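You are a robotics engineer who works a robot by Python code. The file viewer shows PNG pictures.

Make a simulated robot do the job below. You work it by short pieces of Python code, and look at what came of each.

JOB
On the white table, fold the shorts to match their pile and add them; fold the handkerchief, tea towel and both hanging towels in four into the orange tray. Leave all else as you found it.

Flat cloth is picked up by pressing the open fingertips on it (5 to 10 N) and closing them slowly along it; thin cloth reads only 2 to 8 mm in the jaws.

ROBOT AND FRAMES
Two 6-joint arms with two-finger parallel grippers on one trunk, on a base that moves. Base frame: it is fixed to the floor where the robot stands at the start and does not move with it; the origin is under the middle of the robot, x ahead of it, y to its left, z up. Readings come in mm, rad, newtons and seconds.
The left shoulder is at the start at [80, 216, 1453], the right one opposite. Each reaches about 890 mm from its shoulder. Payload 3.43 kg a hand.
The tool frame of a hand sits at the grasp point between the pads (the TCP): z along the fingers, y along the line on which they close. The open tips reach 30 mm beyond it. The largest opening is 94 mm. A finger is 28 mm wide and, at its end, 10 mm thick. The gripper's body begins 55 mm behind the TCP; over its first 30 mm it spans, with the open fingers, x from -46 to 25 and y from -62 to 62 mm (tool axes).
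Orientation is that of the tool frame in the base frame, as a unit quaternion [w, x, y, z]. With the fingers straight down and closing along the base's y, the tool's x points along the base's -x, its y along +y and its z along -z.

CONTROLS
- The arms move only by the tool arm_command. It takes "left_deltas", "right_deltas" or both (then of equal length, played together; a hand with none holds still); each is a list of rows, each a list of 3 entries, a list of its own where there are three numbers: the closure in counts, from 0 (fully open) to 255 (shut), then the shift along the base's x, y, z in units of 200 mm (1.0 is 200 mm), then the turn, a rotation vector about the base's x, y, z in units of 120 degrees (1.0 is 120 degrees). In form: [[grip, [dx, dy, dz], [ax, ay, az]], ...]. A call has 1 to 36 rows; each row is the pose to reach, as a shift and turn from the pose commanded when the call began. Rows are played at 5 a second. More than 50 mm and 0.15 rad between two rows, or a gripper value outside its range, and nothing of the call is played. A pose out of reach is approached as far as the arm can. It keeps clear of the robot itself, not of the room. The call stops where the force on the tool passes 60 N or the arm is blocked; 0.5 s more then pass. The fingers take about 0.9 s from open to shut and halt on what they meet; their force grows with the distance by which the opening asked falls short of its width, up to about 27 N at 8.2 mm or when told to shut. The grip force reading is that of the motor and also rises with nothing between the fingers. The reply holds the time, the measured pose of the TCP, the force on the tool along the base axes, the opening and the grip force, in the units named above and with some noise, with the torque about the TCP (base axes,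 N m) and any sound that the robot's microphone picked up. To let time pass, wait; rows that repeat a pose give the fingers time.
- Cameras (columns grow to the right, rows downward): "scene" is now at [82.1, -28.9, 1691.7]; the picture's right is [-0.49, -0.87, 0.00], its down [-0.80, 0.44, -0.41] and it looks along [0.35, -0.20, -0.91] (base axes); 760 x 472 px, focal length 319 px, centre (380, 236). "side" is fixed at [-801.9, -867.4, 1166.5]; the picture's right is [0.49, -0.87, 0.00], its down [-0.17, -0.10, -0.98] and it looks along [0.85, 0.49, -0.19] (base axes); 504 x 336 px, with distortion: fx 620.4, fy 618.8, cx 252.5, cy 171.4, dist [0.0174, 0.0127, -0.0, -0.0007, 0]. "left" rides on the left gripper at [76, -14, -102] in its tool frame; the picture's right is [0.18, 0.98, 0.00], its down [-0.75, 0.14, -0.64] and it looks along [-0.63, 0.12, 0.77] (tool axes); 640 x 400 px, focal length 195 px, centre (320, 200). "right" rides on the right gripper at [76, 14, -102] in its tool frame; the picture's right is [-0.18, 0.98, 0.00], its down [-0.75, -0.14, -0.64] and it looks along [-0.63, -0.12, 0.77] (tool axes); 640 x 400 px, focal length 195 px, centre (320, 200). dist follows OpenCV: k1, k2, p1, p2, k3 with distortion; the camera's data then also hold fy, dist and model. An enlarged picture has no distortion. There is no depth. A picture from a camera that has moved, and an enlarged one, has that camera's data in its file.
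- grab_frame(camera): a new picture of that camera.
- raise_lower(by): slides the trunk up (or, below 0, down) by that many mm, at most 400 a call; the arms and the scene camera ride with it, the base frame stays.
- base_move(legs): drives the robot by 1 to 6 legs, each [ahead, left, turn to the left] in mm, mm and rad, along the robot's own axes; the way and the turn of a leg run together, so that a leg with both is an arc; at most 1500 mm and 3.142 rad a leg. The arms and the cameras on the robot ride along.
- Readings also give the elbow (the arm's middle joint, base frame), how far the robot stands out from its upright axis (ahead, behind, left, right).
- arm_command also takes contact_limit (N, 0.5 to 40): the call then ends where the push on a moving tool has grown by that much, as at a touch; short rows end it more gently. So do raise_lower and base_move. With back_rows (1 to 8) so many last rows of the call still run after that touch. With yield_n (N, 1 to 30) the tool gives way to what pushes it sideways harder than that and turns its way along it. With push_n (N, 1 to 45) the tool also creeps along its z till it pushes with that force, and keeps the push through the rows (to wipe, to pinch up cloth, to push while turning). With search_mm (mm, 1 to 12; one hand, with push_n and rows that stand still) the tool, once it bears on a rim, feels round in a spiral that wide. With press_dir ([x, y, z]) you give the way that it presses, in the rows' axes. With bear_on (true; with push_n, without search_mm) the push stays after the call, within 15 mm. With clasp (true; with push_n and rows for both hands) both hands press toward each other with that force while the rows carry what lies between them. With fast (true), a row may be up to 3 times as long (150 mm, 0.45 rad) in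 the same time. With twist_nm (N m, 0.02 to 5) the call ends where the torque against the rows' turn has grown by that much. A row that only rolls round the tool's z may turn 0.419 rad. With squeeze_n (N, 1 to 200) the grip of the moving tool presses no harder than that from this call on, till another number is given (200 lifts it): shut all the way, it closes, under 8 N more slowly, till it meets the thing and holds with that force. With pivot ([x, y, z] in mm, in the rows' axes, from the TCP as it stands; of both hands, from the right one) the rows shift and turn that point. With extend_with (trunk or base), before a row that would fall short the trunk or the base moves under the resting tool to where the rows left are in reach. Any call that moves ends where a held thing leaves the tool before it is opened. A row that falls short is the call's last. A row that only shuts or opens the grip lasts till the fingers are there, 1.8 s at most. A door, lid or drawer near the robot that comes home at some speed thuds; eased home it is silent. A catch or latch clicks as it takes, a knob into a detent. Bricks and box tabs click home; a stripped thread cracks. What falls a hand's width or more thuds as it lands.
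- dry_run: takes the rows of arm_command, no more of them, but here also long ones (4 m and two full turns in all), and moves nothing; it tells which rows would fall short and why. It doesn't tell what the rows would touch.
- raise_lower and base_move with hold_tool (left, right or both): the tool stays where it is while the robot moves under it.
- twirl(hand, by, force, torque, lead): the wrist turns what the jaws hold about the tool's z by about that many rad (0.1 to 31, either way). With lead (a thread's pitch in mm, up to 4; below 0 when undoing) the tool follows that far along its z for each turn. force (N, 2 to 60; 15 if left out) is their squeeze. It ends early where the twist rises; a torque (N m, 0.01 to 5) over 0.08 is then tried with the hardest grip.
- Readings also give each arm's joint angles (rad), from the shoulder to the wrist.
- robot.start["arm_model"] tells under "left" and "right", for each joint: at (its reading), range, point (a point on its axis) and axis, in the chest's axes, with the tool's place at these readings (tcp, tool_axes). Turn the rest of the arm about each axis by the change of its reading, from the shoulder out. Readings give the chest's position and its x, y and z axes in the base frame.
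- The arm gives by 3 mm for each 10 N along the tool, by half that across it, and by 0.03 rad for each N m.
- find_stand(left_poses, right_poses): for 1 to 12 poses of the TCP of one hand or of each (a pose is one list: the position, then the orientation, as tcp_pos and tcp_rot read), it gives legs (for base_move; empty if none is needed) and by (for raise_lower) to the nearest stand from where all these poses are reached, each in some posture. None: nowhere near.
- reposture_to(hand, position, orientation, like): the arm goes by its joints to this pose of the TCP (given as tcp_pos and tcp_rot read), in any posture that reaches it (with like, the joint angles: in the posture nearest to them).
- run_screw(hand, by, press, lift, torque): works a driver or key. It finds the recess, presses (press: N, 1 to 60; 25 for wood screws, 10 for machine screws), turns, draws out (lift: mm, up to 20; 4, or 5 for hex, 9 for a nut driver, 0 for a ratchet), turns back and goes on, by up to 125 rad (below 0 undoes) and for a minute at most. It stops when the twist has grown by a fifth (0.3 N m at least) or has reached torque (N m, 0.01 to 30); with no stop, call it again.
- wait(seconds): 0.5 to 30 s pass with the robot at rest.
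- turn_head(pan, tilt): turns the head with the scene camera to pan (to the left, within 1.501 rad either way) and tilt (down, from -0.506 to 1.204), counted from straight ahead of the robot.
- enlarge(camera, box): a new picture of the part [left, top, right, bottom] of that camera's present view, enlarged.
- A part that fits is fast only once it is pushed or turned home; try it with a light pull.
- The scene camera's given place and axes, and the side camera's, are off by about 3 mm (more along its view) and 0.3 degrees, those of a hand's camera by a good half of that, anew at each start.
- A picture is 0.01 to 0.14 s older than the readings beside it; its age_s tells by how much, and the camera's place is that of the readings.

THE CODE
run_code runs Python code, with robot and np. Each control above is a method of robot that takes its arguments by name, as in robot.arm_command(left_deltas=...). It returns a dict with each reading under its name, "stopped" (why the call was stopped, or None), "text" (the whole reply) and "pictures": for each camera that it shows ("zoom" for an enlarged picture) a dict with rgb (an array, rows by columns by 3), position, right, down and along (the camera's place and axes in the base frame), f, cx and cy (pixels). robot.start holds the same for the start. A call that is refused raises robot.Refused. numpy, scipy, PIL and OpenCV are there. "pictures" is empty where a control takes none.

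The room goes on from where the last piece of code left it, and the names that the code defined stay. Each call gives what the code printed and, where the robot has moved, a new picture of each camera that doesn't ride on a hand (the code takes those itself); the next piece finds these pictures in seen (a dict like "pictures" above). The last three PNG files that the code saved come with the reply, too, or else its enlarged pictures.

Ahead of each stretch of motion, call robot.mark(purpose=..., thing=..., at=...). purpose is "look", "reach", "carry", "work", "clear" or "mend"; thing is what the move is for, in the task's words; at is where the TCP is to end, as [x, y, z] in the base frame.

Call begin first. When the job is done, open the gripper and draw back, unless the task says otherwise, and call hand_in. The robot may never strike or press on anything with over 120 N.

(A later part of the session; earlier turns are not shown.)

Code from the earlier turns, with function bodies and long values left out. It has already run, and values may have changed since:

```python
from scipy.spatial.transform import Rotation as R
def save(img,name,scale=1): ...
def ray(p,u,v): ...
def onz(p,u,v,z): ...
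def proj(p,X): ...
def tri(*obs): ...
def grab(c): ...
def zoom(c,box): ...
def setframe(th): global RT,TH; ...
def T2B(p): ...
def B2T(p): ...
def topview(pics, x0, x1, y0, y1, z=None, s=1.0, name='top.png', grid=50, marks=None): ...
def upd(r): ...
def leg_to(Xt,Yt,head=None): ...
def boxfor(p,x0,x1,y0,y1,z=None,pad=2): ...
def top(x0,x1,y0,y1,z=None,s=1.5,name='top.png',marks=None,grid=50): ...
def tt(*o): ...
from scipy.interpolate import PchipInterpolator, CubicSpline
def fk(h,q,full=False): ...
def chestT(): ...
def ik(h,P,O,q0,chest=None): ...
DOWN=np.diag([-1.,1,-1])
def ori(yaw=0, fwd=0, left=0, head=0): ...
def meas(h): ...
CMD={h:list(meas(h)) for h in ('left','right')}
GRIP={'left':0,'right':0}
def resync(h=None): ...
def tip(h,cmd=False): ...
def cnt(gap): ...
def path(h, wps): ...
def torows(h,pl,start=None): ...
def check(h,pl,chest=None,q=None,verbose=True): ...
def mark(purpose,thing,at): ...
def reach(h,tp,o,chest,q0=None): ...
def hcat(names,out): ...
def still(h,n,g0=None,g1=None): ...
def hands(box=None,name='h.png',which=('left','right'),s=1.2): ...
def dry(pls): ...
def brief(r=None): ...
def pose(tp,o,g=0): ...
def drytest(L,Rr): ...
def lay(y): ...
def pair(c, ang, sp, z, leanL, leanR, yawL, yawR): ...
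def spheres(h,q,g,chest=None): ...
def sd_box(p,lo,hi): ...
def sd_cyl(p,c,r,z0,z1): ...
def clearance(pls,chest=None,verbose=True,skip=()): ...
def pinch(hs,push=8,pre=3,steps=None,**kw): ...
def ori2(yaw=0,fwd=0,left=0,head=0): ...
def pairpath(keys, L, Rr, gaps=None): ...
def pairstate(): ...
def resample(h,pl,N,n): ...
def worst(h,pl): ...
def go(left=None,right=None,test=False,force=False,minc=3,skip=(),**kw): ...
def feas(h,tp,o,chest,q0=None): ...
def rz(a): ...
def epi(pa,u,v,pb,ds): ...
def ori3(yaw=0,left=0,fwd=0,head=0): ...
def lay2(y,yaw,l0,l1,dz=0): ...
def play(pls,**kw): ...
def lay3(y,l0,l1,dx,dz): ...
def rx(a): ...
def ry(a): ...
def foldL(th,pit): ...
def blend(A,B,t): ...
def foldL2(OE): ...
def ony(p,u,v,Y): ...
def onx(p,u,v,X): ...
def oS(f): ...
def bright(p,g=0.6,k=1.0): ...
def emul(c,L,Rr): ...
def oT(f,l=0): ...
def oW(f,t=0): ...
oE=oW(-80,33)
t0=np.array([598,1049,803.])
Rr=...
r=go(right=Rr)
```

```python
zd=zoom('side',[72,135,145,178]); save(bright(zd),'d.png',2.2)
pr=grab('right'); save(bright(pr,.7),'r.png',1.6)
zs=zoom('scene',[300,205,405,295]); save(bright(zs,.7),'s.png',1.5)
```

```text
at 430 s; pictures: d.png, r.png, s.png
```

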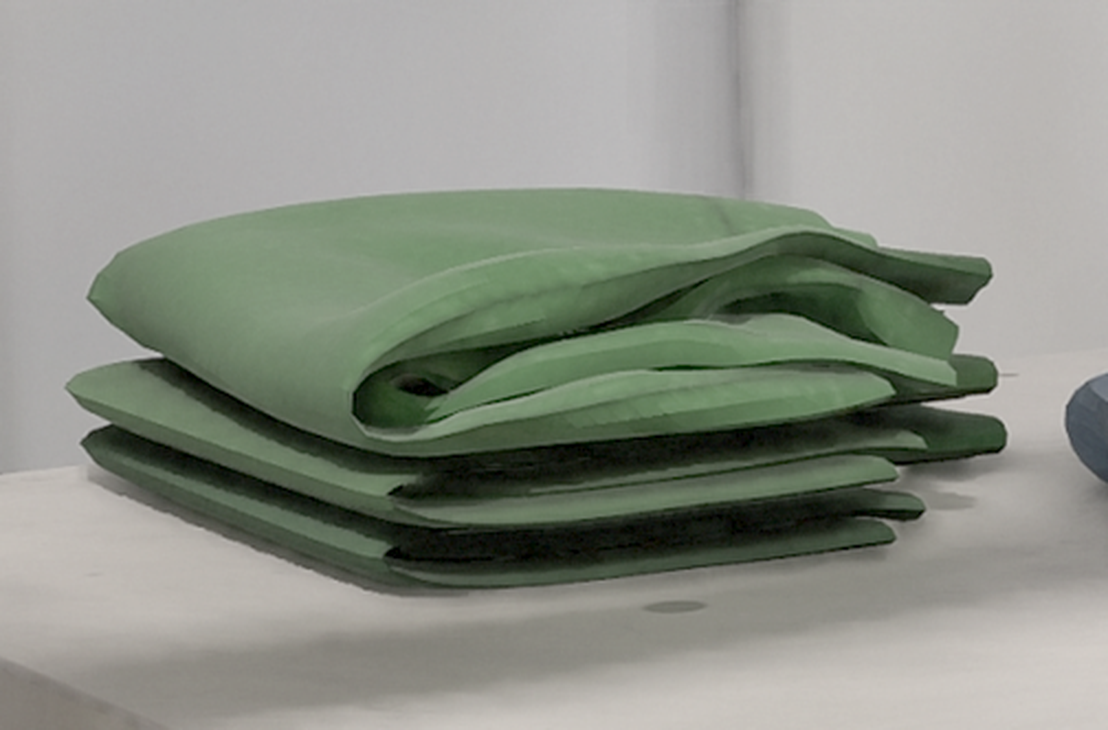

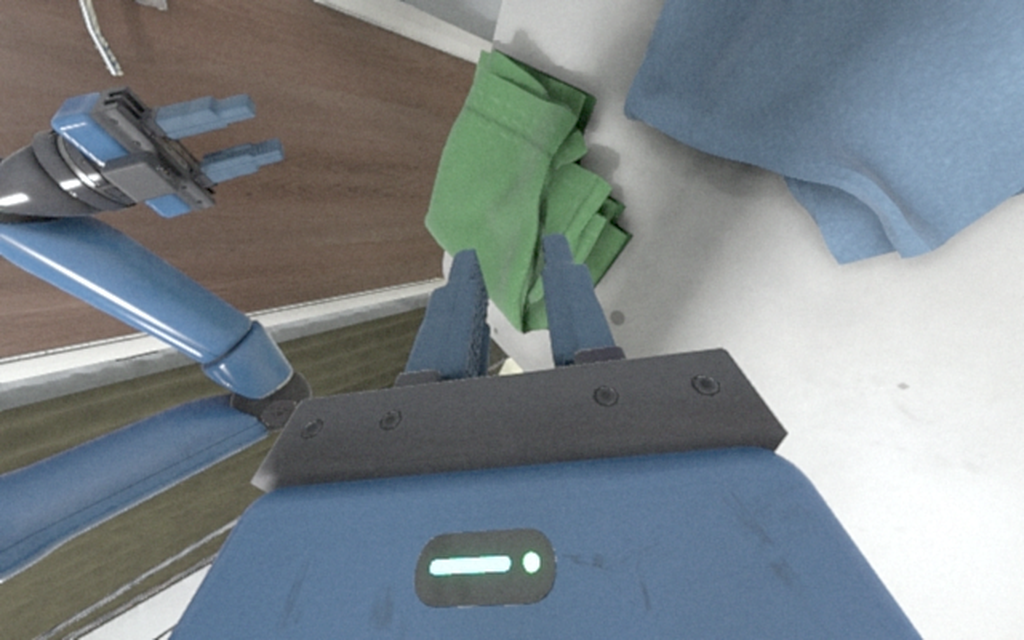

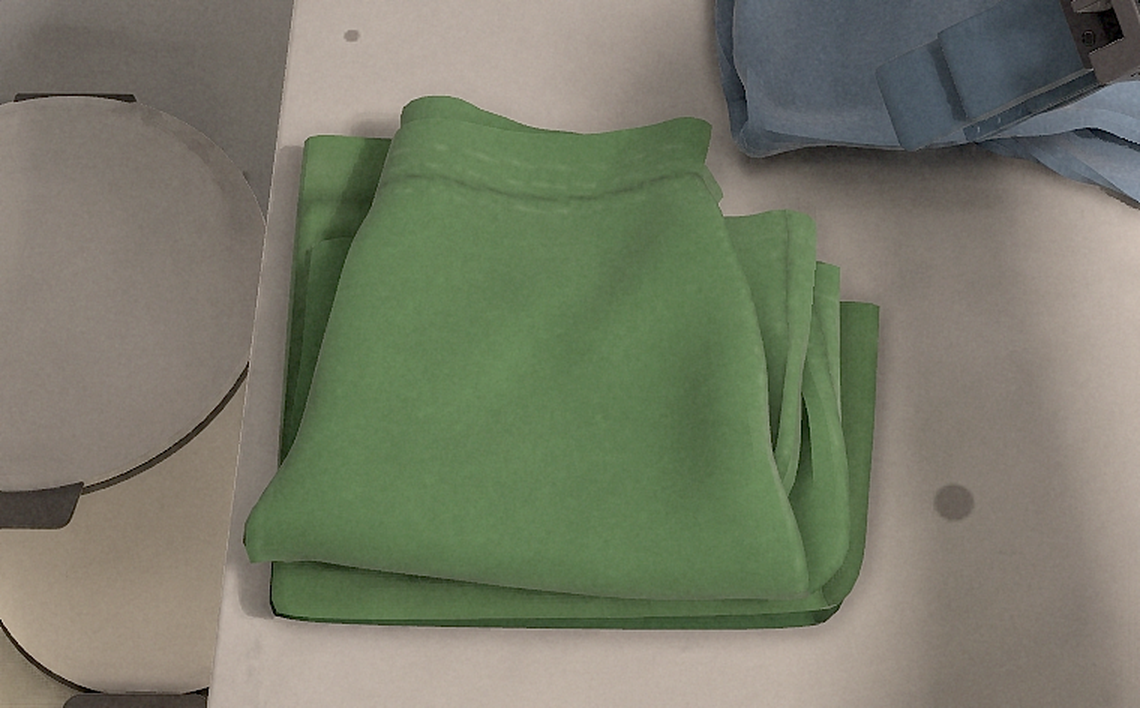

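```python
zz=top(600,920,700,1020,z=748,s=2.8,name='top.png')
zr=zoom('right',[370,0,640,170]); save(bright(zr,.8),'r.png',1.7)
zd=zoom('side',[135,140,215,182]); save(bright(zd,.8),'d.png',2.2)
```

```text
at 430 s; pictures: top.png, r.png, d.png
```

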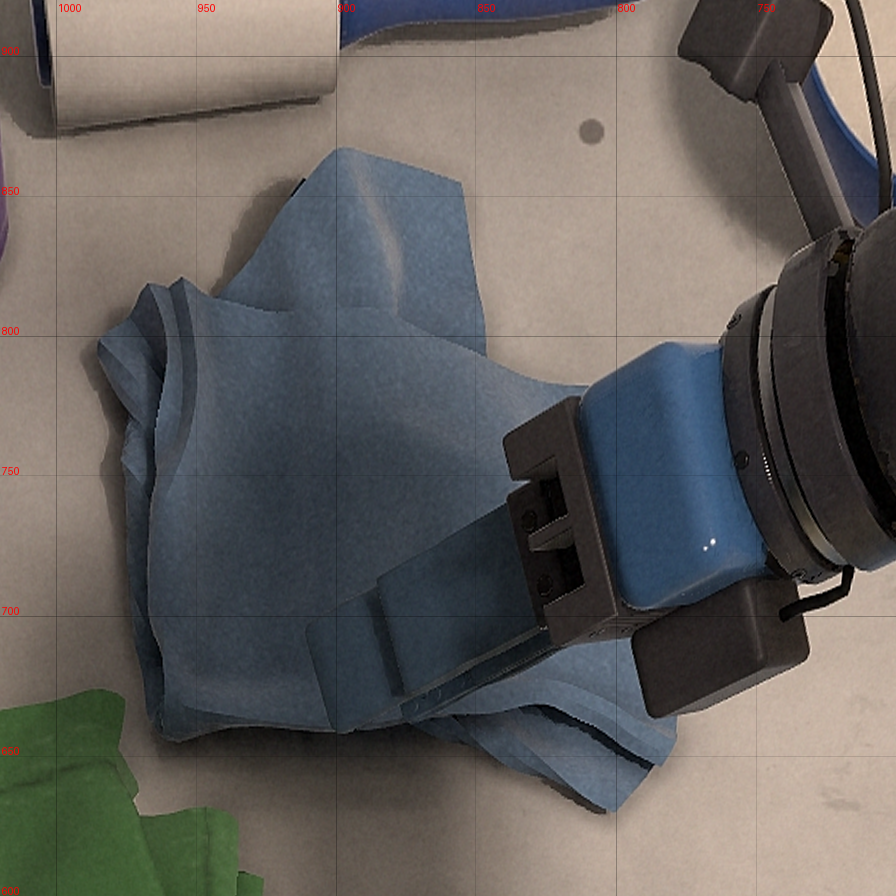

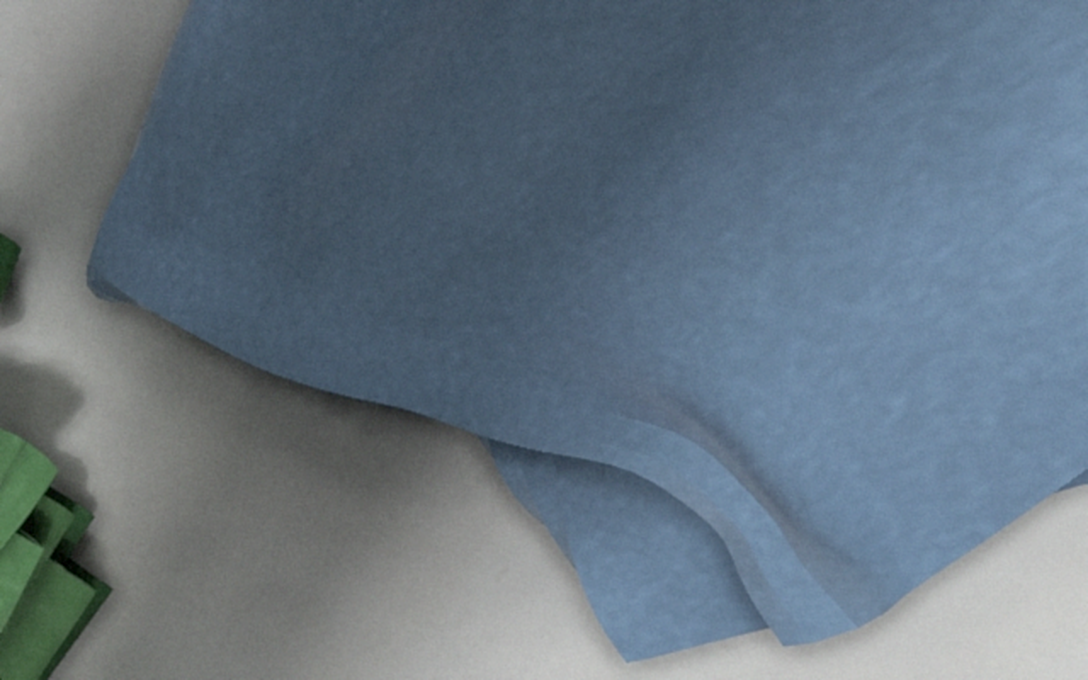

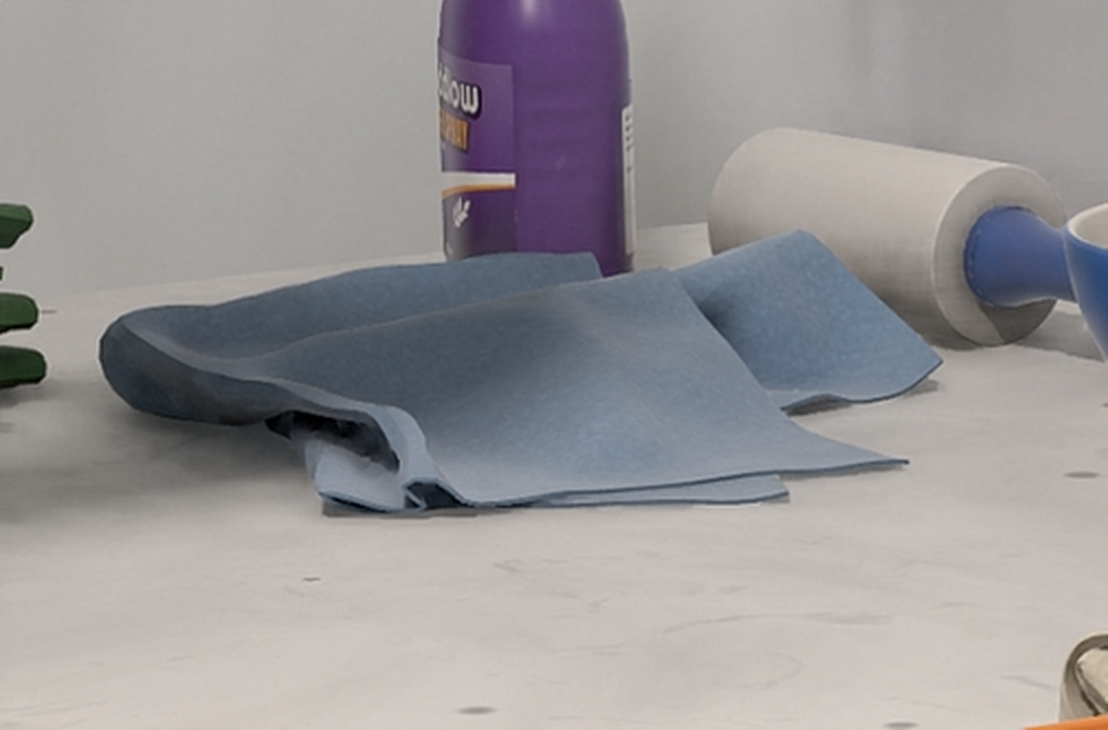

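```python
def seqik(h,K,c,q0):
    q=np.array(q0,float); out=[]; P0=None
    for p,o in K:
        if P0 is None:
            q,ep,er=ik(h,np.array(p,float)-30*o[:,2],o,q,c)
        else:
            for t in (.25,.5,.75,1):
                oo=blend(O0,o,t); pp=P0+(np.array(p,float)-P0)*t
                q,ep,er=ik(h,pp-30*oo[:,2],oo,q,c)
        P0=np.array(p,float); O0=o; out.append((q.copy(),ep,er))
    return out
def pairclear(qL,qR,c,gl=255,gr=255):
    a=spheres('left',qL,gl,c); b=spheres('right',qR,gr,c)
    D=np.linalg.norm(a[:,None,:3]-b[None,:,:3],axis=2)-a[:,None,3]-b[None,:,3]; return round(D.min())
def show(KL,KR,c,qL0=[0,.3,0,1.5,0,-1.5,0],qR0=[0,.3,0,1.5,0,-1.5,0]):
    a=seqik('left',KL,c,qL0); b=seqik('right',KR,c,qR0)
    for x,y in zip(a,b):
        print('   L',np.round(x[0],2)[[0,1,3,4,5,6]],'%d %.2f'%x[1:],'| R',np.round(y[0],2)[[0,1,3,4,5,6]],'%d %.2f'%y[1:],'| arms',pairclear(x[0],y[0],c))
# pinches
for c in ([130,740,1332],[150,740,1400]):
    print(c,'B',[reach('left',(770,778,742),ori2(-170,f,0),c,[-.3,.6,0,1,0,-1.3,-2.6]) for f in (10,20)],'A',[reach('right',(728,755,742),ori2(0,f,0),c) for f in (5,15)])
# hang and C-lay
for c in ([110,640,1420],[110,640,1480],[80,600,1450]):
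    print(c)
    KL=[((455,740,1170),ori2(0,35,-25)),((455,640,1070),ori2(0,25,0)),((455,530,960),ori2(0,12,5)),((455,620,920),ori2(0,5,-15)),((455,710,768),ori2(0,0,-42))]
    KR=[((725,740,1170),ori2(0,20,25)),((725,640,1070),ori2(0,15,25)),((725,530,960),ori2(0,10,10)),((725,620,920),ori2(0,10,-15)),((725,710,768),ori2(0,10,-42))]
    show(KL,KR,c)
```

```text
[130, 740, 1332] B [([-0.33, 0.62, 0.0, 0.79, -0.06, -1.25, -2.62], 0, np.float64(0.0)), ([-0.35, 0.47, 0.0, 1.01, -0.13, -1.16, -2.58], 0, np.float64(0.0))] A [([-0.43, 0.61, 0.0, 0.82, -0.04, -1.35, 0.44], 0, np.float64(0.0)), ([-0.47, 0.47, 0.0, 1.04, -0.12, -1.27, 0.49], 0, np.float64(0.0))]
[150, 740, 1400] B [([-0.34, 0.7, 0.0, 0.42, -0.07, -0.95, -2.59], 0, np.float64(0.0)), ([-0.37, 0.49, 0.0, 0.76, -0.15, -0.93, -2.53], 0, np.float64(0.0))] A [([-0.45, 0.68, 0.0, 0.46, -0.04, -1.06, 0.47], 0, np.float64(0.0)), ([-0.49, 0.48, 0.0, 0.79, -0.14, -1.05, 0.54], 0, np.float64(0.0))]
[110, 640, 1420]
   L [ 0.29 -0.08  2.55  1.2  -1.99  0.42] 34 0.62 | R [-0.45  0.69  1.69  0.22 -1.86  0.65] 0 0.00 | arms 121
   L [-0.93 -0.07  2.49 -0.41 -1.99  0.66] 3 0.12 | R [-0.25  0.51  1.68  0.35 -1.79  0.45] 0 0.00 | arms 49
   L [-1.01  0.19  1.87 -0.25 -1.99  0.89] 0 0.02 | R [-0.13  0.44  1.49  0.15 -1.74  0.19] 0 0.00 | arms -26
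   L [-0.62 -0.12  2.09  0.16 -1.74  0.68] 0 0.00 | R [-0.48  0.61  1.08 -0.31 -1.65  0.42] 0 0.00 | arms 27
   L [ 0.04 -0.19  1.51  0.74 -1.41 -0.2 ] 0 0.00 | R [-0.68  0.79  0.22 -0.63 -0.88  0.84] 37 0.54 | arms 56
[110, 640, 1480]
   L [ 0.17 -0.18  2.55  0.88 -1.99  0.33] 26 0.47 | R [-0.45  0.6   1.64  0.21 -1.72  0.62] 0 0.00 | arms 114
   L [-0.92 -0.1   2.34 -0.37 -1.94  0.73] 0 0.00 | R [-0.25  0.44  1.59  0.34 -1.64  0.4 ] 0 0.00 | arms 46
   L [-1.01  0.16  1.72 -0.23 -1.83  0.94] 0 0.00 | R [-0.13  0.41  1.35  0.15 -1.57  0.16] 0 0.00 | arms -29
   L [-0.62 -0.15  1.93  0.16 -1.55  0.65] 0 0.00 | R [-0.48  0.63  0.85 -0.31 -1.45  0.49] 0 0.00 | arms 37
   L [ 0.04 -0.11  1.22  0.78 -1.26 -0.35] 0 0.00 | R [-0.65  0.71  0.22 -0.63 -0.67  0.85] 59 0.67 | arms 49
[80, 600, 1450]
   L [ 0.34 -0.09  2.55  0.99 -1.99  0.29] 24 0.40 | R [-0.5   0.75  1.46  0.19 -1.69  0.65] 0 0.00 | arms 129
   L [-0.73 -0.08  2.42 -0.31 -1.99  0.55] 0 0.01 | R [-0.31  0.58  1.46  0.32 -1.63  0.45] 0 0.00 | arms 59
   L [-0.89  0.14  1.84 -0.23 -1.91  0.8 ] 0 0.00 | R [-0.2   0.53  1.25  0.13 -1.58  0.23] 0 0.00 | arms -10
   L [-0.46 -0.12  2.    0.2  -1.68  0.51] 0 0.00 | R [-0.51  0.85  0.54 -0.32 -1.37  0.55] 0 0.00 | arms 53
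   L [ 0.17 -0.06  1.28  0.73 -1.42 -0.36] 0 0.00 | R [-0.66  0.77  0.22 -0.61 -0.65  0.82] 67 0.74 | arms 48
at 430 s; pictures: none, as the robot has not moved
```

```python
for c in ([140,750,1332],[150,740,1332]):
    print(c,'B',[reach('left',(777,778,742),ori2(-173,f,0),c,[-.3,.6,0,1,0,-1.3,-2.6]) for f in (0,5)],'A',[reach('right',(730,755,742),ori2(0,f,0),c) for f in (0,5)])
for c in ([30,630,1400],[0,630,1400],[-30,630,1400],[30,630,1450]):
    print(c)
    K=[(505,1180,48),(505,1150,46),(610,1050,32),(712,955,14),(630,915,25),(528,765,45)]
    KL=[((x,770,z),ori3(-90,0,f)) for x,z,f in K]; KR=[((x,490,z),ori3(-90,0,f)) for x,z,f in K]
    show(KL,KR,c,[0,.3,0,1.5,0,-1.5,-1.5],[0,.3,0,1.5,0,-1.5,1.5])
for c in ([110,630,1400],[130,630,1400],[110,600,1400]):
    print(c,'second pinch')
    show([((690,630,742),ori2(-180,0,0)),((690,630,900),ori2(-180,0,0))],[((525,630,742),ori2(0,16,0)),((525,630,900),ori2(0,16,0))],c,[-.3,.6,0,1,0,-1.3,-2.6])
```

```text
[140, 750, 1332] B [([-0.32, 0.92, 0.0, 0.22, -0.0, -1.13, -2.69], 1, np.float64(0.01)), ([-0.34, 0.73, 0.0, 0.61, -0.03, -1.25, -2.67], 0, np.float64(0.0))] A [([-0.41, 0.65, 0.0, 0.76, 0.0, -1.41, 0.41], 0, np.float64(0.0)), ([-0.42, 0.56, 0.0, 0.9, -0.04, -1.39, 0.43], 0, np.float64(0.0))]
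[150, 740, 1332] B [([-0.31, 0.77, 0.0, 0.52, -0.0, -1.29, -2.71], 0, np.float64(0.0)), ([-0.33, 0.65, 0.0, 0.75, -0.03, -1.32, -2.69], 0, np.float64(0.0))] A [([-0.43, 0.62, 0.0, 0.8, 0.0, -1.43, 0.43], 0, np.float64(0.0)), ([-0.45, 0.54, 0.0, 0.94, -0.04, -1.4, 0.45], 0, np.float64(0.0))]
[30, 630, 1400]
   L [-0.45  0.2   2.55 -0.52 -1.99 -1.46] 16 0.16 | R [-0.45  0.2   2.55 -0.52 -1.99  1.68] 16 0.16 | arms 98
   L [-0.37  0.15  2.55 -0.35 -1.99 -1.43] 9 0.10 | R [-0.37  0.15  2.55 -0.35 -1.99  1.71] 9 0.10 | arms 118
   L [-0.2   0.25  2.07 -0.11 -1.78 -1.42] 0 0.00 | R [-0.2   0.25  2.07 -0.11 -1.78  1.72] 0 0.00 | arms 137
   L [-0.14  0.6   1.27 -0.03 -1.63 -1.44] 0 0.00 | R [-0.14  0.6   1.27 -0.03 -1.63  1.7 ] 0 0.00 | arms 137
   L [-0.18  0.22  1.69 -0.08 -1.49 -1.4 ] 0 0.00 | R [-0.18  0.22  1.69 -0.08 -1.49  1.74] 0 0.00 | arms 137
   L [-0.29 -0.21  1.55 -0.36 -0.61 -1.06] 0 0.00 | R [-0.29 -0.21  1.55 -0.36 -0.61  2.08] 0 0.00 | arms 137
[0, 630, 1400]
   L [-0.3   0.23  2.55 -0.25 -1.97 -1.46] 2 0.02 | R [-0.3   0.23  2.55 -0.25 -1.97  1.68] 2 0.02 | arms 134
   L [-0.29  0.15  2.52 -0.22 -1.88 -1.44] 0 0.00 | R [-0.29  0.15  2.52 -0.22 -1.88  1.71] 0 0.00 | arms 137
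   L [-0.18  0.32  1.97 -0.1  -1.74 -1.43] 0 0.00 | R [-0.18  0.32  1.97 -0.1  -1.74  1.71] 0 0.00 | arms 137
   L [-0.13  0.7   1.09 -0.03 -1.56 -1.44] 0 0.00 | R [-0.13  0.7   1.1  -0.03 -1.56  1.7 ] 0 0.00 | arms 137
   L [-0.17  0.3   1.58 -0.07 -1.45 -1.41] 0 0.00 | R [-0.17  0.3   1.58 -0.07 -1.45  1.73] 0 0.00 | arms 137
   L [-0.26 -0.13  1.48 -0.33 -0.61 -1.11] 0 0.00 | R [-0.26 -0.13  1.48 -0.33 -0.61  2.03] 0 0.00 | arms 137
[-30, 630, 1400]
   L [-0.26  0.27  2.47 -0.21 -1.91 -1.46] 0 0.00 | R [-0.26  0.27  2.47 -0.21 -1.91  1.68] 0 0.00 | arms 137
   L [-0.26  0.21  2.43 -0.19 -1.85 -1.44] 0 0.00 | R [-0.26  0.21  2.43 -0.19 -1.85  1.7 ] 0 0.00 | arms 137
   L [-0.17  0.39  1.86 -0.09 -1.7  -1.44] 0 0.00 | R [-0.17  0.39  1.86 -0.09 -1.7   1.71] 0 0.00 | arms 137
   L [-0.12  0.82  0.87 -0.03 -1.45 -1.45] 0 0.00 | R [-0.12  0.82  0.88 -0.03 -1.45  1.7 ] 0 0.00 | arms 137
   L [-0.16  0.39  1.46 -0.07 -1.41 -1.42] 0 0.00 | R [-0.16  0.39  1.46 -0.07 -1.41  1.72] 0 0.00 | arms 137
   L [-0.24 -0.05  1.4  -0.3  -0.6  -1.15] 0 0.00 | R [-0.24 -0.05  1.4  -0.3  -0.6   1.99] 0 0.00 | arms 137
[30, 630, 1450]
   L [-0.37  0.05  2.55 -0.33 -1.84 -1.39] 7 0.08 | R [-0.37  0.05  2.55 -0.33 -1.84  1.75] 7 0.08 | arms 122
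   L [-0.32 -0.06  2.54 -0.23 -1.7  -1.37] 0 0.00 | R [-0.32 -0.07  2.54 -0.23 -1.7   1.77] 0 0.00 | arms 137
   L [-0.2   0.18  1.99 -0.11 -1.62 -1.41] 0 0.00 | R [-0.2   0.18  2.   -0.1  -1.62  1.73] 0 0.00 | arms 137
   L [-0.14  0.59  1.15 -0.03 -1.49 -1.43] 0 0.00 | R [-0.14  0.59  1.15 -0.03 -1.49  1.71] 0 0.00 | arms 137
   L [-0.18  0.2   1.56 -0.08 -1.34 -1.39] 0 0.00 | R [-0.18  0.2   1.56 -0.08 -1.34  1.75] 0 0.00 | arms 137
   L [-0.29 -0.15  1.33 -0.47 -0.46 -0.93] 0 0.00 | R [-0.29 -0.15  1.33 -0.47 -0.46  2.21] 0 0.00 | arms 137
[110, 630, 1400] second pinch
   L [-0.41  0.8   0.22 -0.   -1.   -2.73] 1 0.03 | R [-0.67 -0.01  1.48 -0.18 -1.25  0.71] 0 0.00 | arms 79
   L [-0.41  0.57  1.18 -0.   -1.75 -2.73] 0 0.00 | R [-0.67  0.    1.96 -0.18 -1.74  0.62] 0 0.00 | arms 6
[130, 630, 1400] second pinch
   L [-0.42  0.64  0.53 -0.   -1.18 -2.72] 0 0.00 | R [-0.71 -0.05  1.52 -0.19 -1.26  0.75] 0 0.00 | arms 63
   L [-0.42  0.51  1.28 -0.   -1.79 -2.72] 0 0.00 | R [-0.71 -0.04  2.01 -0.18 -1.75  0.66] 0 0.00 | arms 10
[110, 600, 1400] second pinch
   L [-0.36  0.71  0.4  -0.   -1.11 -2.79] 0 0.00 | R [-0.74  0.05  1.41 -0.2  -1.26  0.78] 0 0.00 | arms 66
   L [-0.36  0.53  1.25 -0.   -1.78 -2.79] 0 0.00 | R [-0.74  0.06  1.9  -0.19 -1.75  0.68] 0 0.00 | arms -5
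at 430 s; pictures: none, as the robot has not moved
```

```python
mark('reach','tea towel',(777,778,745))
r=upd(robot.base_move(legs=[leg_to(148,740)])); resync(); brief(r)
oL0=meas('left')[1]; oR0=meas('right')[1]
oB=ori2(-173,2,0); oA=ori2(0,4,0)
print(np.degrees(np.linalg.norm(R.from_matrix(oA@oR0.T).as_rotvec())))
zz=top(600,920,700,1020,z=745,s=2.8,name='top.png')
go(left=[(8,(720,880,880),blend(oL0,oB,.65),40),(7,(776,780,790),oB,42)],right=[(8,(660,620,890),blend(oR0,oA,.55),36),(7,(660,590,840),oA,42)],test=True)
```

```text
t 432.1 stopped None | base [144.16 735.84] dh -0.003 chest z 1332.2
   left tip [ 622.74 1032.52  915.85] F [ 0.68 -0.58  0.5 ] gap 31.2 gf 0.0 q [0.46, 0.0, 0.0, 2.15, 0.46, -1.8, -1.9]
   right tip [680.77 688.76 895.14] F [ 0.97  0.53 -2.1 ] gap 29.3 gf 0.2 q [0.01, 0.3, 0.0, 1.56, 0.86, -1.78, 2.84]
154.9931721631219
left rows 20 step 20 mm 0.089 rad, joint step 0.13 bad [] q end [-0.31, 0.67, 0.0, 0.86, -0.01, -1.5, -2.71]
right rows 20 step 8 mm 0.139 rad, joint step 0.14 bad [(4, 3, np.float64(0.07)), (5, 5, np.float64(0.12)), (6, 6, np.float64(0.16)), (7, 8, np.float64(0.2)), (8, 9, np.float64(0.22)), (9, 10, np.float64(0.24)), (10, 10, np.float64(0.25)), (11, 10, np.float64(0.25)), (12, 9, np.float64(0.24)), (13, 9, np.float64(0.21)), (14, 7, np.float64(0.18)), (15, 5, np.float64(0.13)), (16, 3, np.float64(0.08))] q end [-0.16, 0.23, 0.0, 1.73, -0.01, -1.89, 0.16]
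clearance (mm,row,part) {'arms': (92, 19, 3, 3)}
DRY: right hand would fall short: row 5, 6, 7, 8, 9, 10, 11, 12, 13, 14, 15, 16, 17, 18, 19, 20 (row 5: joint 5 at its end (1 is at the shoulder); short by 4.0 mm and 0.07 rad; another posture of the arm reaches the last pose; with extend_with the robot looks for a place from which the rows are in reach)
at 432 s; pictures: scene, side, top.png
```

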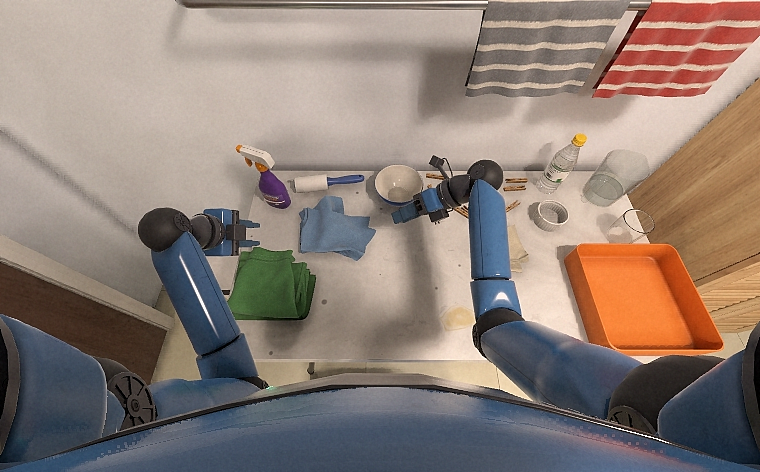

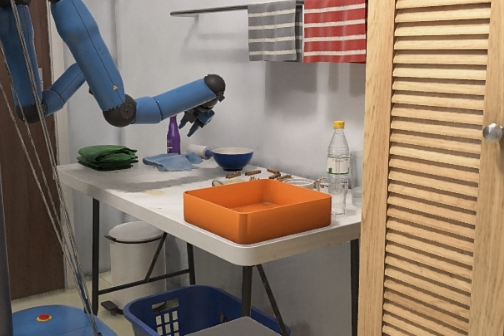

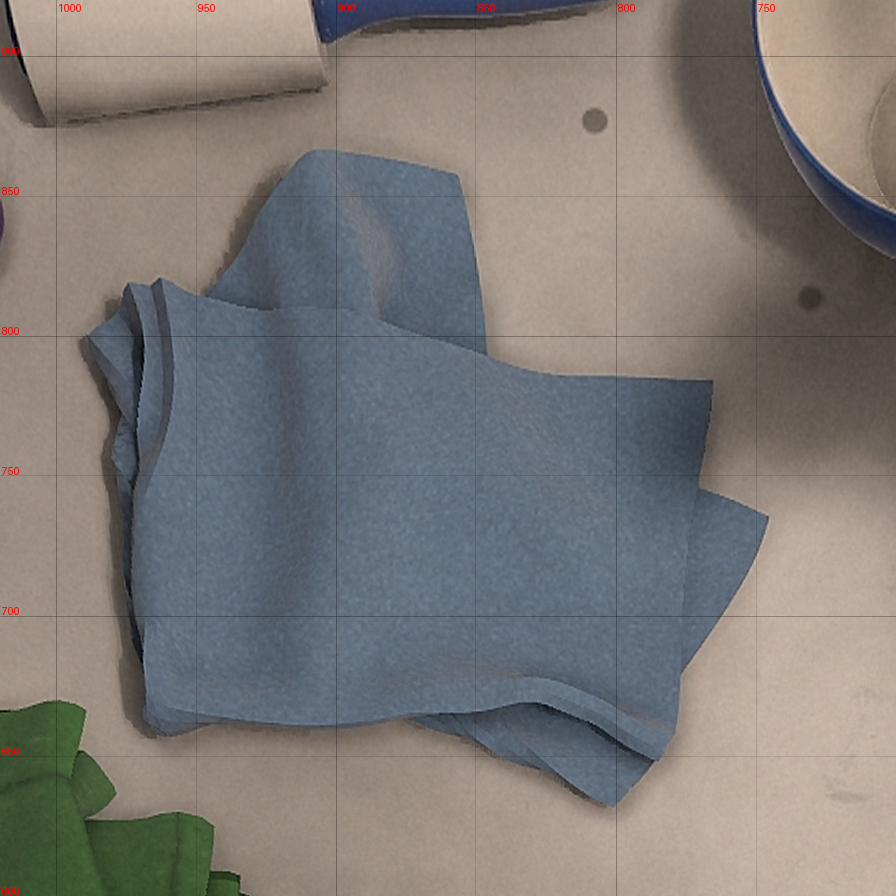

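```python
def dec(o,near=0):
    l,f,y=R.from_matrix(o@DOWN.T).as_euler('XYZ',degrees=True)
    y=(y-near+180)%360-180+near
    return np.array([y,-f,l])
def keys2(h,K,near=0):
    # K: (rows, tip, (yaw,fwd,left), gap): rows interpolated in these angles
    P,O=CMD[h]; a0=dec(O,near); ts=[0]; V=[np.r_[P+30*O[:,2],a0]]; G=[GRIP[h]]
    for n,p,a,g in K:
        ts.append(ts[-1]+n); V.append(np.r_[V[-1][:3] if p is None else p, V[-1][3:] if a is None else a]); G.append(G[-1] if g is None else cnt(g))
    t=np.arange(1,ts[-1]+1); V=np.array(V,float)
    W=PchipInterpolator(ts,V)(t) if len(ts)>2 else V[0]+np.outer(t/ts[-1],V[1]-V[0]); gg=np.interp(t,ts,G)
    return [(w[:3]-30*ori2(*w[3:])[:,2],ori2(*w[3:]),g) for w,g in zip(W,gg)]
print(dec(meas('left')[1],-90),dec(meas('right')[1],-150))
L=keys2('left',[(10,(722,872,875),(-140,14,-6),38),(10,(773,774,775),(-178,3,0),40)],-90)
Rr=keys2('right',[(10,(680,625,865),(-80,22,22),34),(10,(672,600,825),(0,10,6),40)],-150)
r=go(left=L,right=Rr)
if r: H=hands(box=[170,40,470,228],which=('left',),s=1.7)
```

```text
[-98.04  27.02 -17.04] [-150.77    0.03   48.04]
left rows 22 step 21 mm 0.084 rad, joint step 0.12 bad [] q end [-0.32, 0.66, 0.0, 0.83, -0.02, -1.45, -2.78]
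right rows 22 step 7 mm 0.145 rad, joint step 0.13 bad [] q end [-0.13, 0.18, 0.0, 1.74, 0.08, -1.73, 0.16]
clearance (mm,row,part) {'arms': (88, 21, 3, 3)}
t 437.3 stopped None | base [144.04 736.11] dh -0.003 chest z 1332.2
   left tip [772.3  774.99 774.84] F [-0.63  2.23 -0.5 ] gap 41.0 gf 0.1 q [-0.31, 0.65, 0.0, 0.85, -0.01, -1.46, -2.78]
   right tip [671.83 601.43 825.52] F [-0.51  1.96 -1.7 ] gap 41.3 gf 0.1 q [-0.14, 0.18, 0.0, 1.74, 0.08, -1.73, 0.16]
at 437 s; pictures: scene, side, h.png
```

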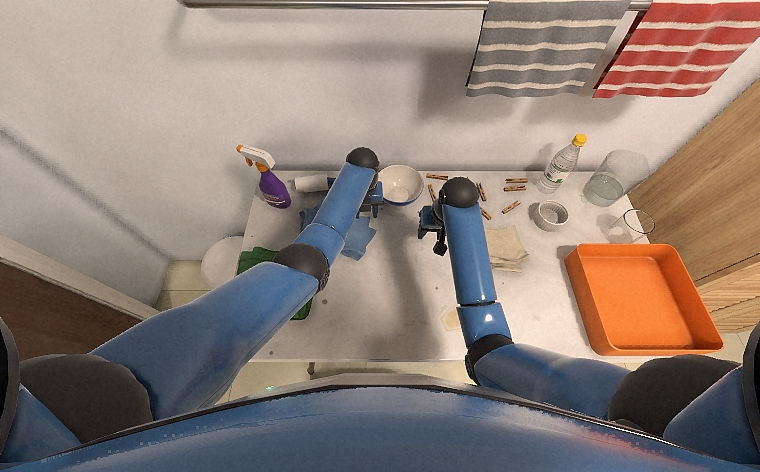

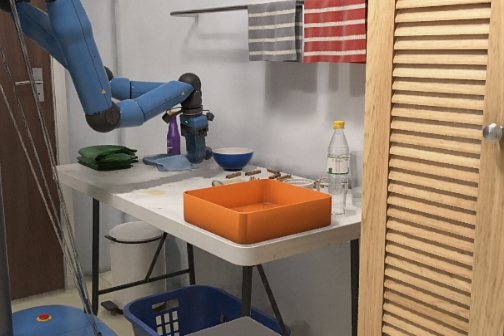

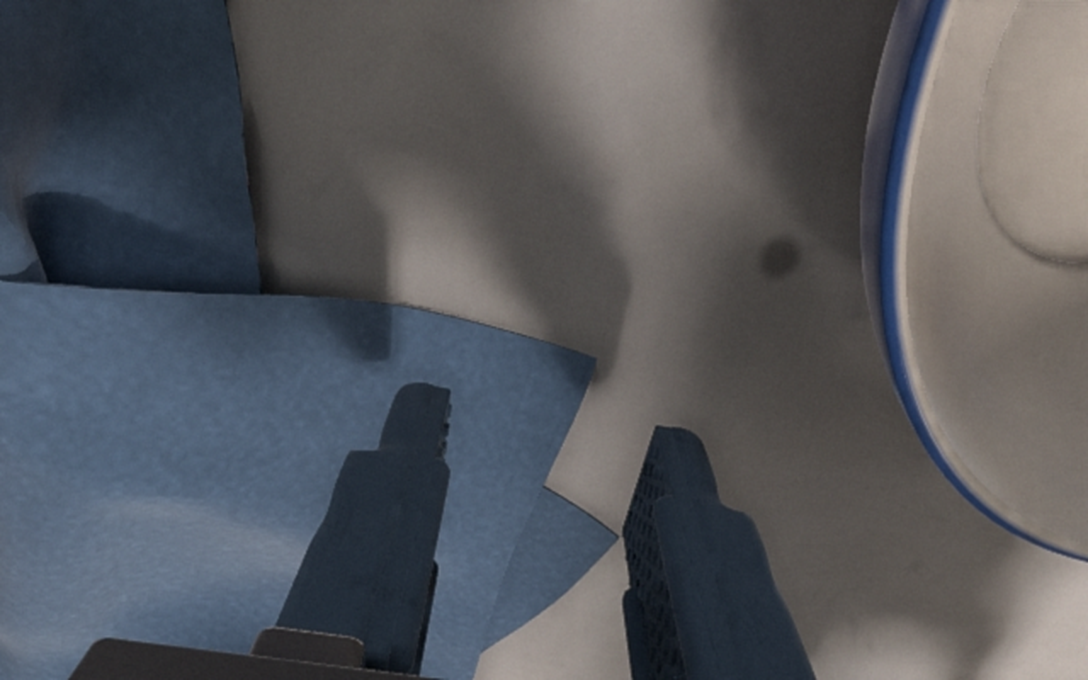

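```python
p=H['left']
for u,v in ((596,358),(544,486),(618,537),(390,303),(260,293)):
    print(B2T(onz(p,u/1.7,v/1.7,743)))
```

```text
[785.53 765.92 743.  ]
[748.61 770.38 743.  ]
[736.93 746.1  743.  ]
[787.67 815.35 743.  ]
[783.51 844.17 743.  ]
at 437 s; pictures: none, as the robot has not moved
```

```python
r=go(left=[(3,(774,774,745),None,None)])
r=pinch(['left'],push=7,press_dir=[0,0,-1])
a=tip('left')
mark('work','tea towel',(690,880,850))
r=go(left=[(3,a+[-12,8,38],None,None)])
H=hands(box=[170,40,470,228],which=('left',),s=1.7)
zd=zoom('side',[135,120,215,182]); save(bright(zd,.8),'d.png',2)
```

```text
left rows 3 step 10 mm 0.000 rad, joint step 0.07 bad [] q end [-0.32, 0.71, 0.0, 0.64, -0.01, -1.31, -2.78]
clearance (mm,row,part) {'arms': (92, 0, 3, 3)}
t 438.4 stopped None | base [144.04 736.11] dh -0.003 chest z 1332.2
   left tip [774.74 773.98 744.94] F [ 0.66 -0.26  1.3 ] gap 41.0 gf 0.0 q [-0.32, 0.71, 0.0, 0.66, -0.01, -1.31, -2.78]
   right tip [671.91 601.24 825.42] F [-0.64  2.01 -1.6 ] gap 41.3 gf 0.0 q [-0.14, 0.18, 0.0, 1.74, 0.08, -1.73, 0.16]
t 445.3 stopped None | base [144.04 736.11] dh -0.003 chest z 1332.2
   left tip [775.07 774.02 741.74] F [-0.63  2.23  8.3 ] gap 7.9 gf 7.9 q [-0.32, 0.72, 0.0, 0.62, -0.02, -1.29, -2.77]
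   right tip [671.55 601.3  825.72] F [-0.2   1.98 -1.8 ] gap 41.3 gf 0.0 q [-0.14, 0.18, 0.0, 1.74, 0.09, -1.73, 0.16]
left rows 3 step 14 mm 0.000 rad, joint step 0.12 bad [] q end [-0.32, 0.61, 0.0, 0.94, -0.02, -1.5, -2.78]
clearance (mm,row,part) {'arms': (85, 2, 3, 3)}
t 446.4 stopped None | base [144.04 736.11] dh -0.003 chest z 1332.2
   left tip [761.83 781.89 776.54] F [ 1.72 -1.22  0.7 ] gap 7.2 gf 6.8 q [-0.31, 0.6, 0.0, 0.95, -0.02, -1.5, -2.78]
   right tip [672.04 601.19 825.52] F [ 0.6   1.89 -2.5 ] gap 41.3 gf 0.0 q [-0.14, 0.18, 0.0, 1.74, 0.09, -1.73, 0.16]
at 446 s; pictures: scene, side, h.png, d.png
```

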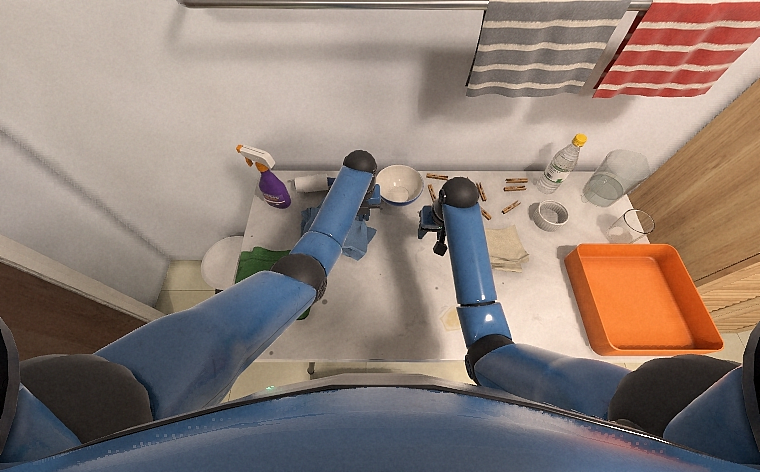

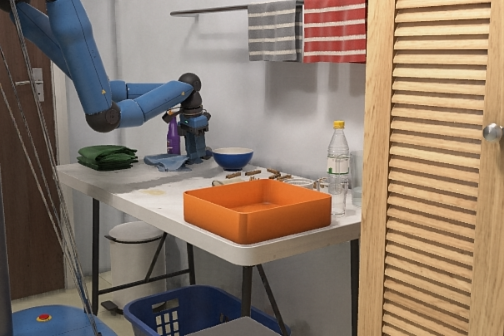

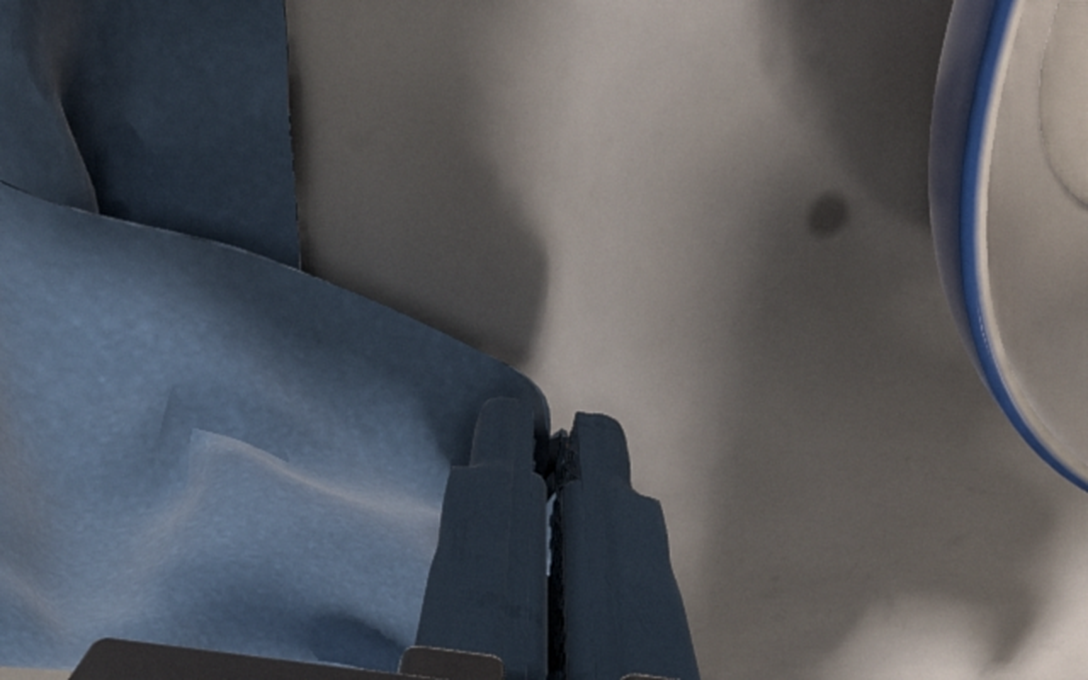

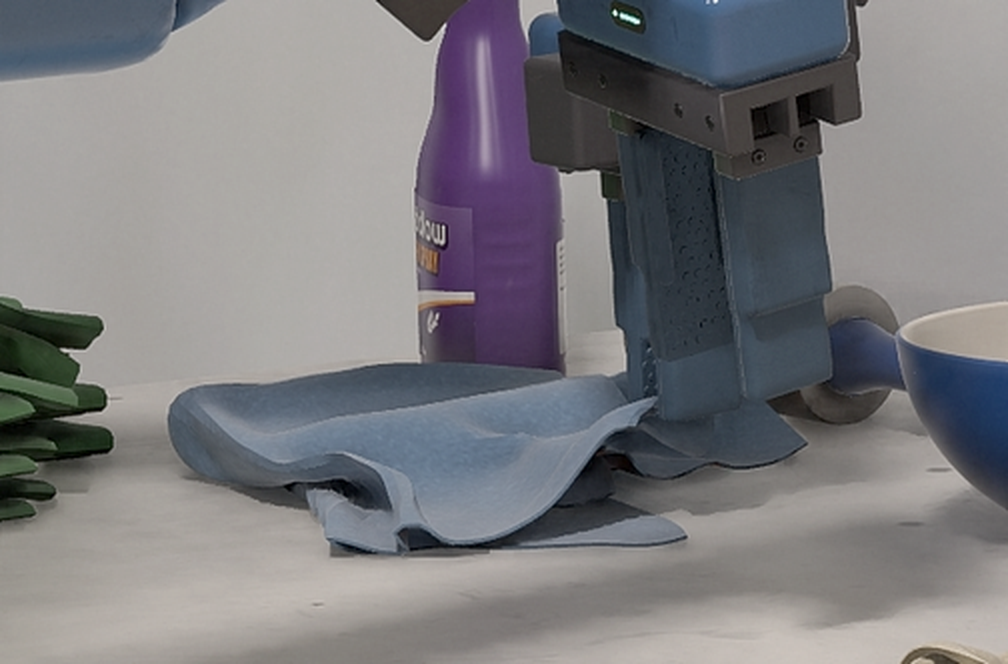

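```python
zl=zoom('left',[290,130,360,190]); save(bright(zl,.55,1.2),'l.png',1.6)
pr=zoom('right',[400,60,640,210]); save(bright(pr,.7),'r.png',1.6)
```

```text
at 446 s; pictures: l.png, r.png
```

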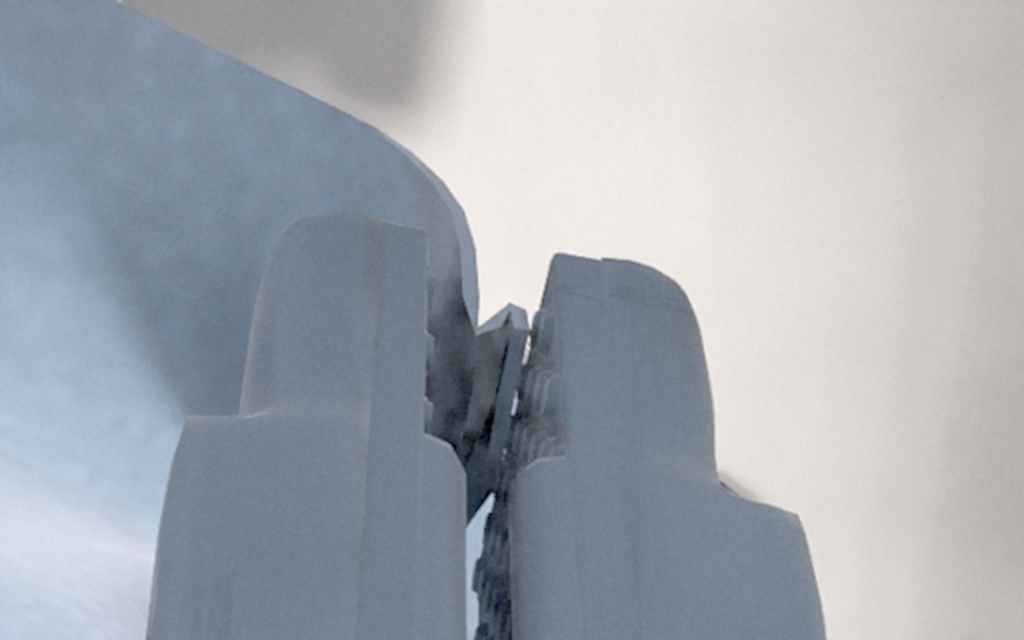

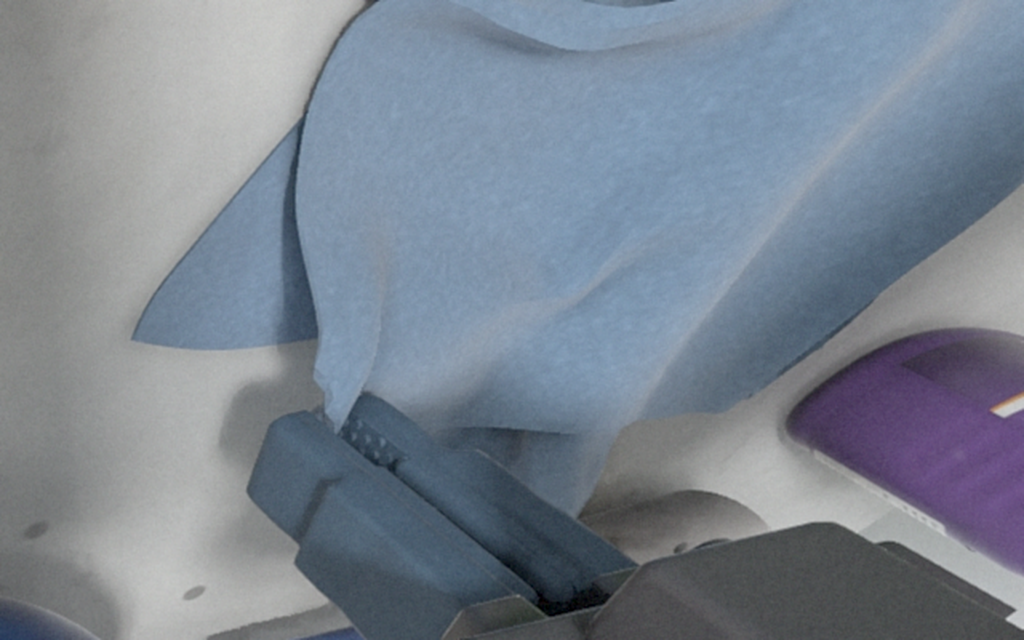

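```python
L=keys2('left',[(6,(730,840,825),(-138,8,-8),None),(6,(690,890,845),(-100,12,-16),None)],-180)
Rr=keys2('right',[(4,None,None,None),(8,(725,762,780),(-28,4,0),46)],0)
r=go(left=L,right=Rr)
if r:
    H=hands(box=[150,20,490,232],s=1.15)
    zd=zoom('side',[135,100,225,182]); save(bright(zd,.8),'d.png',2)
```

```text
left rows 12 step 16 mm 0.123 rad, joint step 0.11 bad [] q end [-0.0, 0.2, 0.0, 1.74, 0.28, -1.72, -1.64]
right rows 12 step 36 mm 0.102 rad, joint step 0.20 bad [] q end [-0.46, 0.56, 0.0, 1.04, -0.03, -1.53, 0.95]
clearance (mm,row,part) {'arms': (47, 11, 3, 4)}
t 449.4 stopped None | base [143.99 735.98] dh -0.003 chest z 1332.2
   left tip [690.85 889.78 845.19] F [ 0.58  0.68 -0.2 ] gap 2.6 gf 27.0 q [0.0, 0.2, 0.0, 1.74, 0.28, -1.72, -1.65]
   right tip [724.9  760.93 779.68] F [-0.41 -1.59 -0.7 ] gap 47.3 gf 0.1 q [-0.47, 0.56, 0.0, 1.03, -0.04, -1.53, 0.95]
at 450 s; pictures: scene, side, h.png, d.png
```

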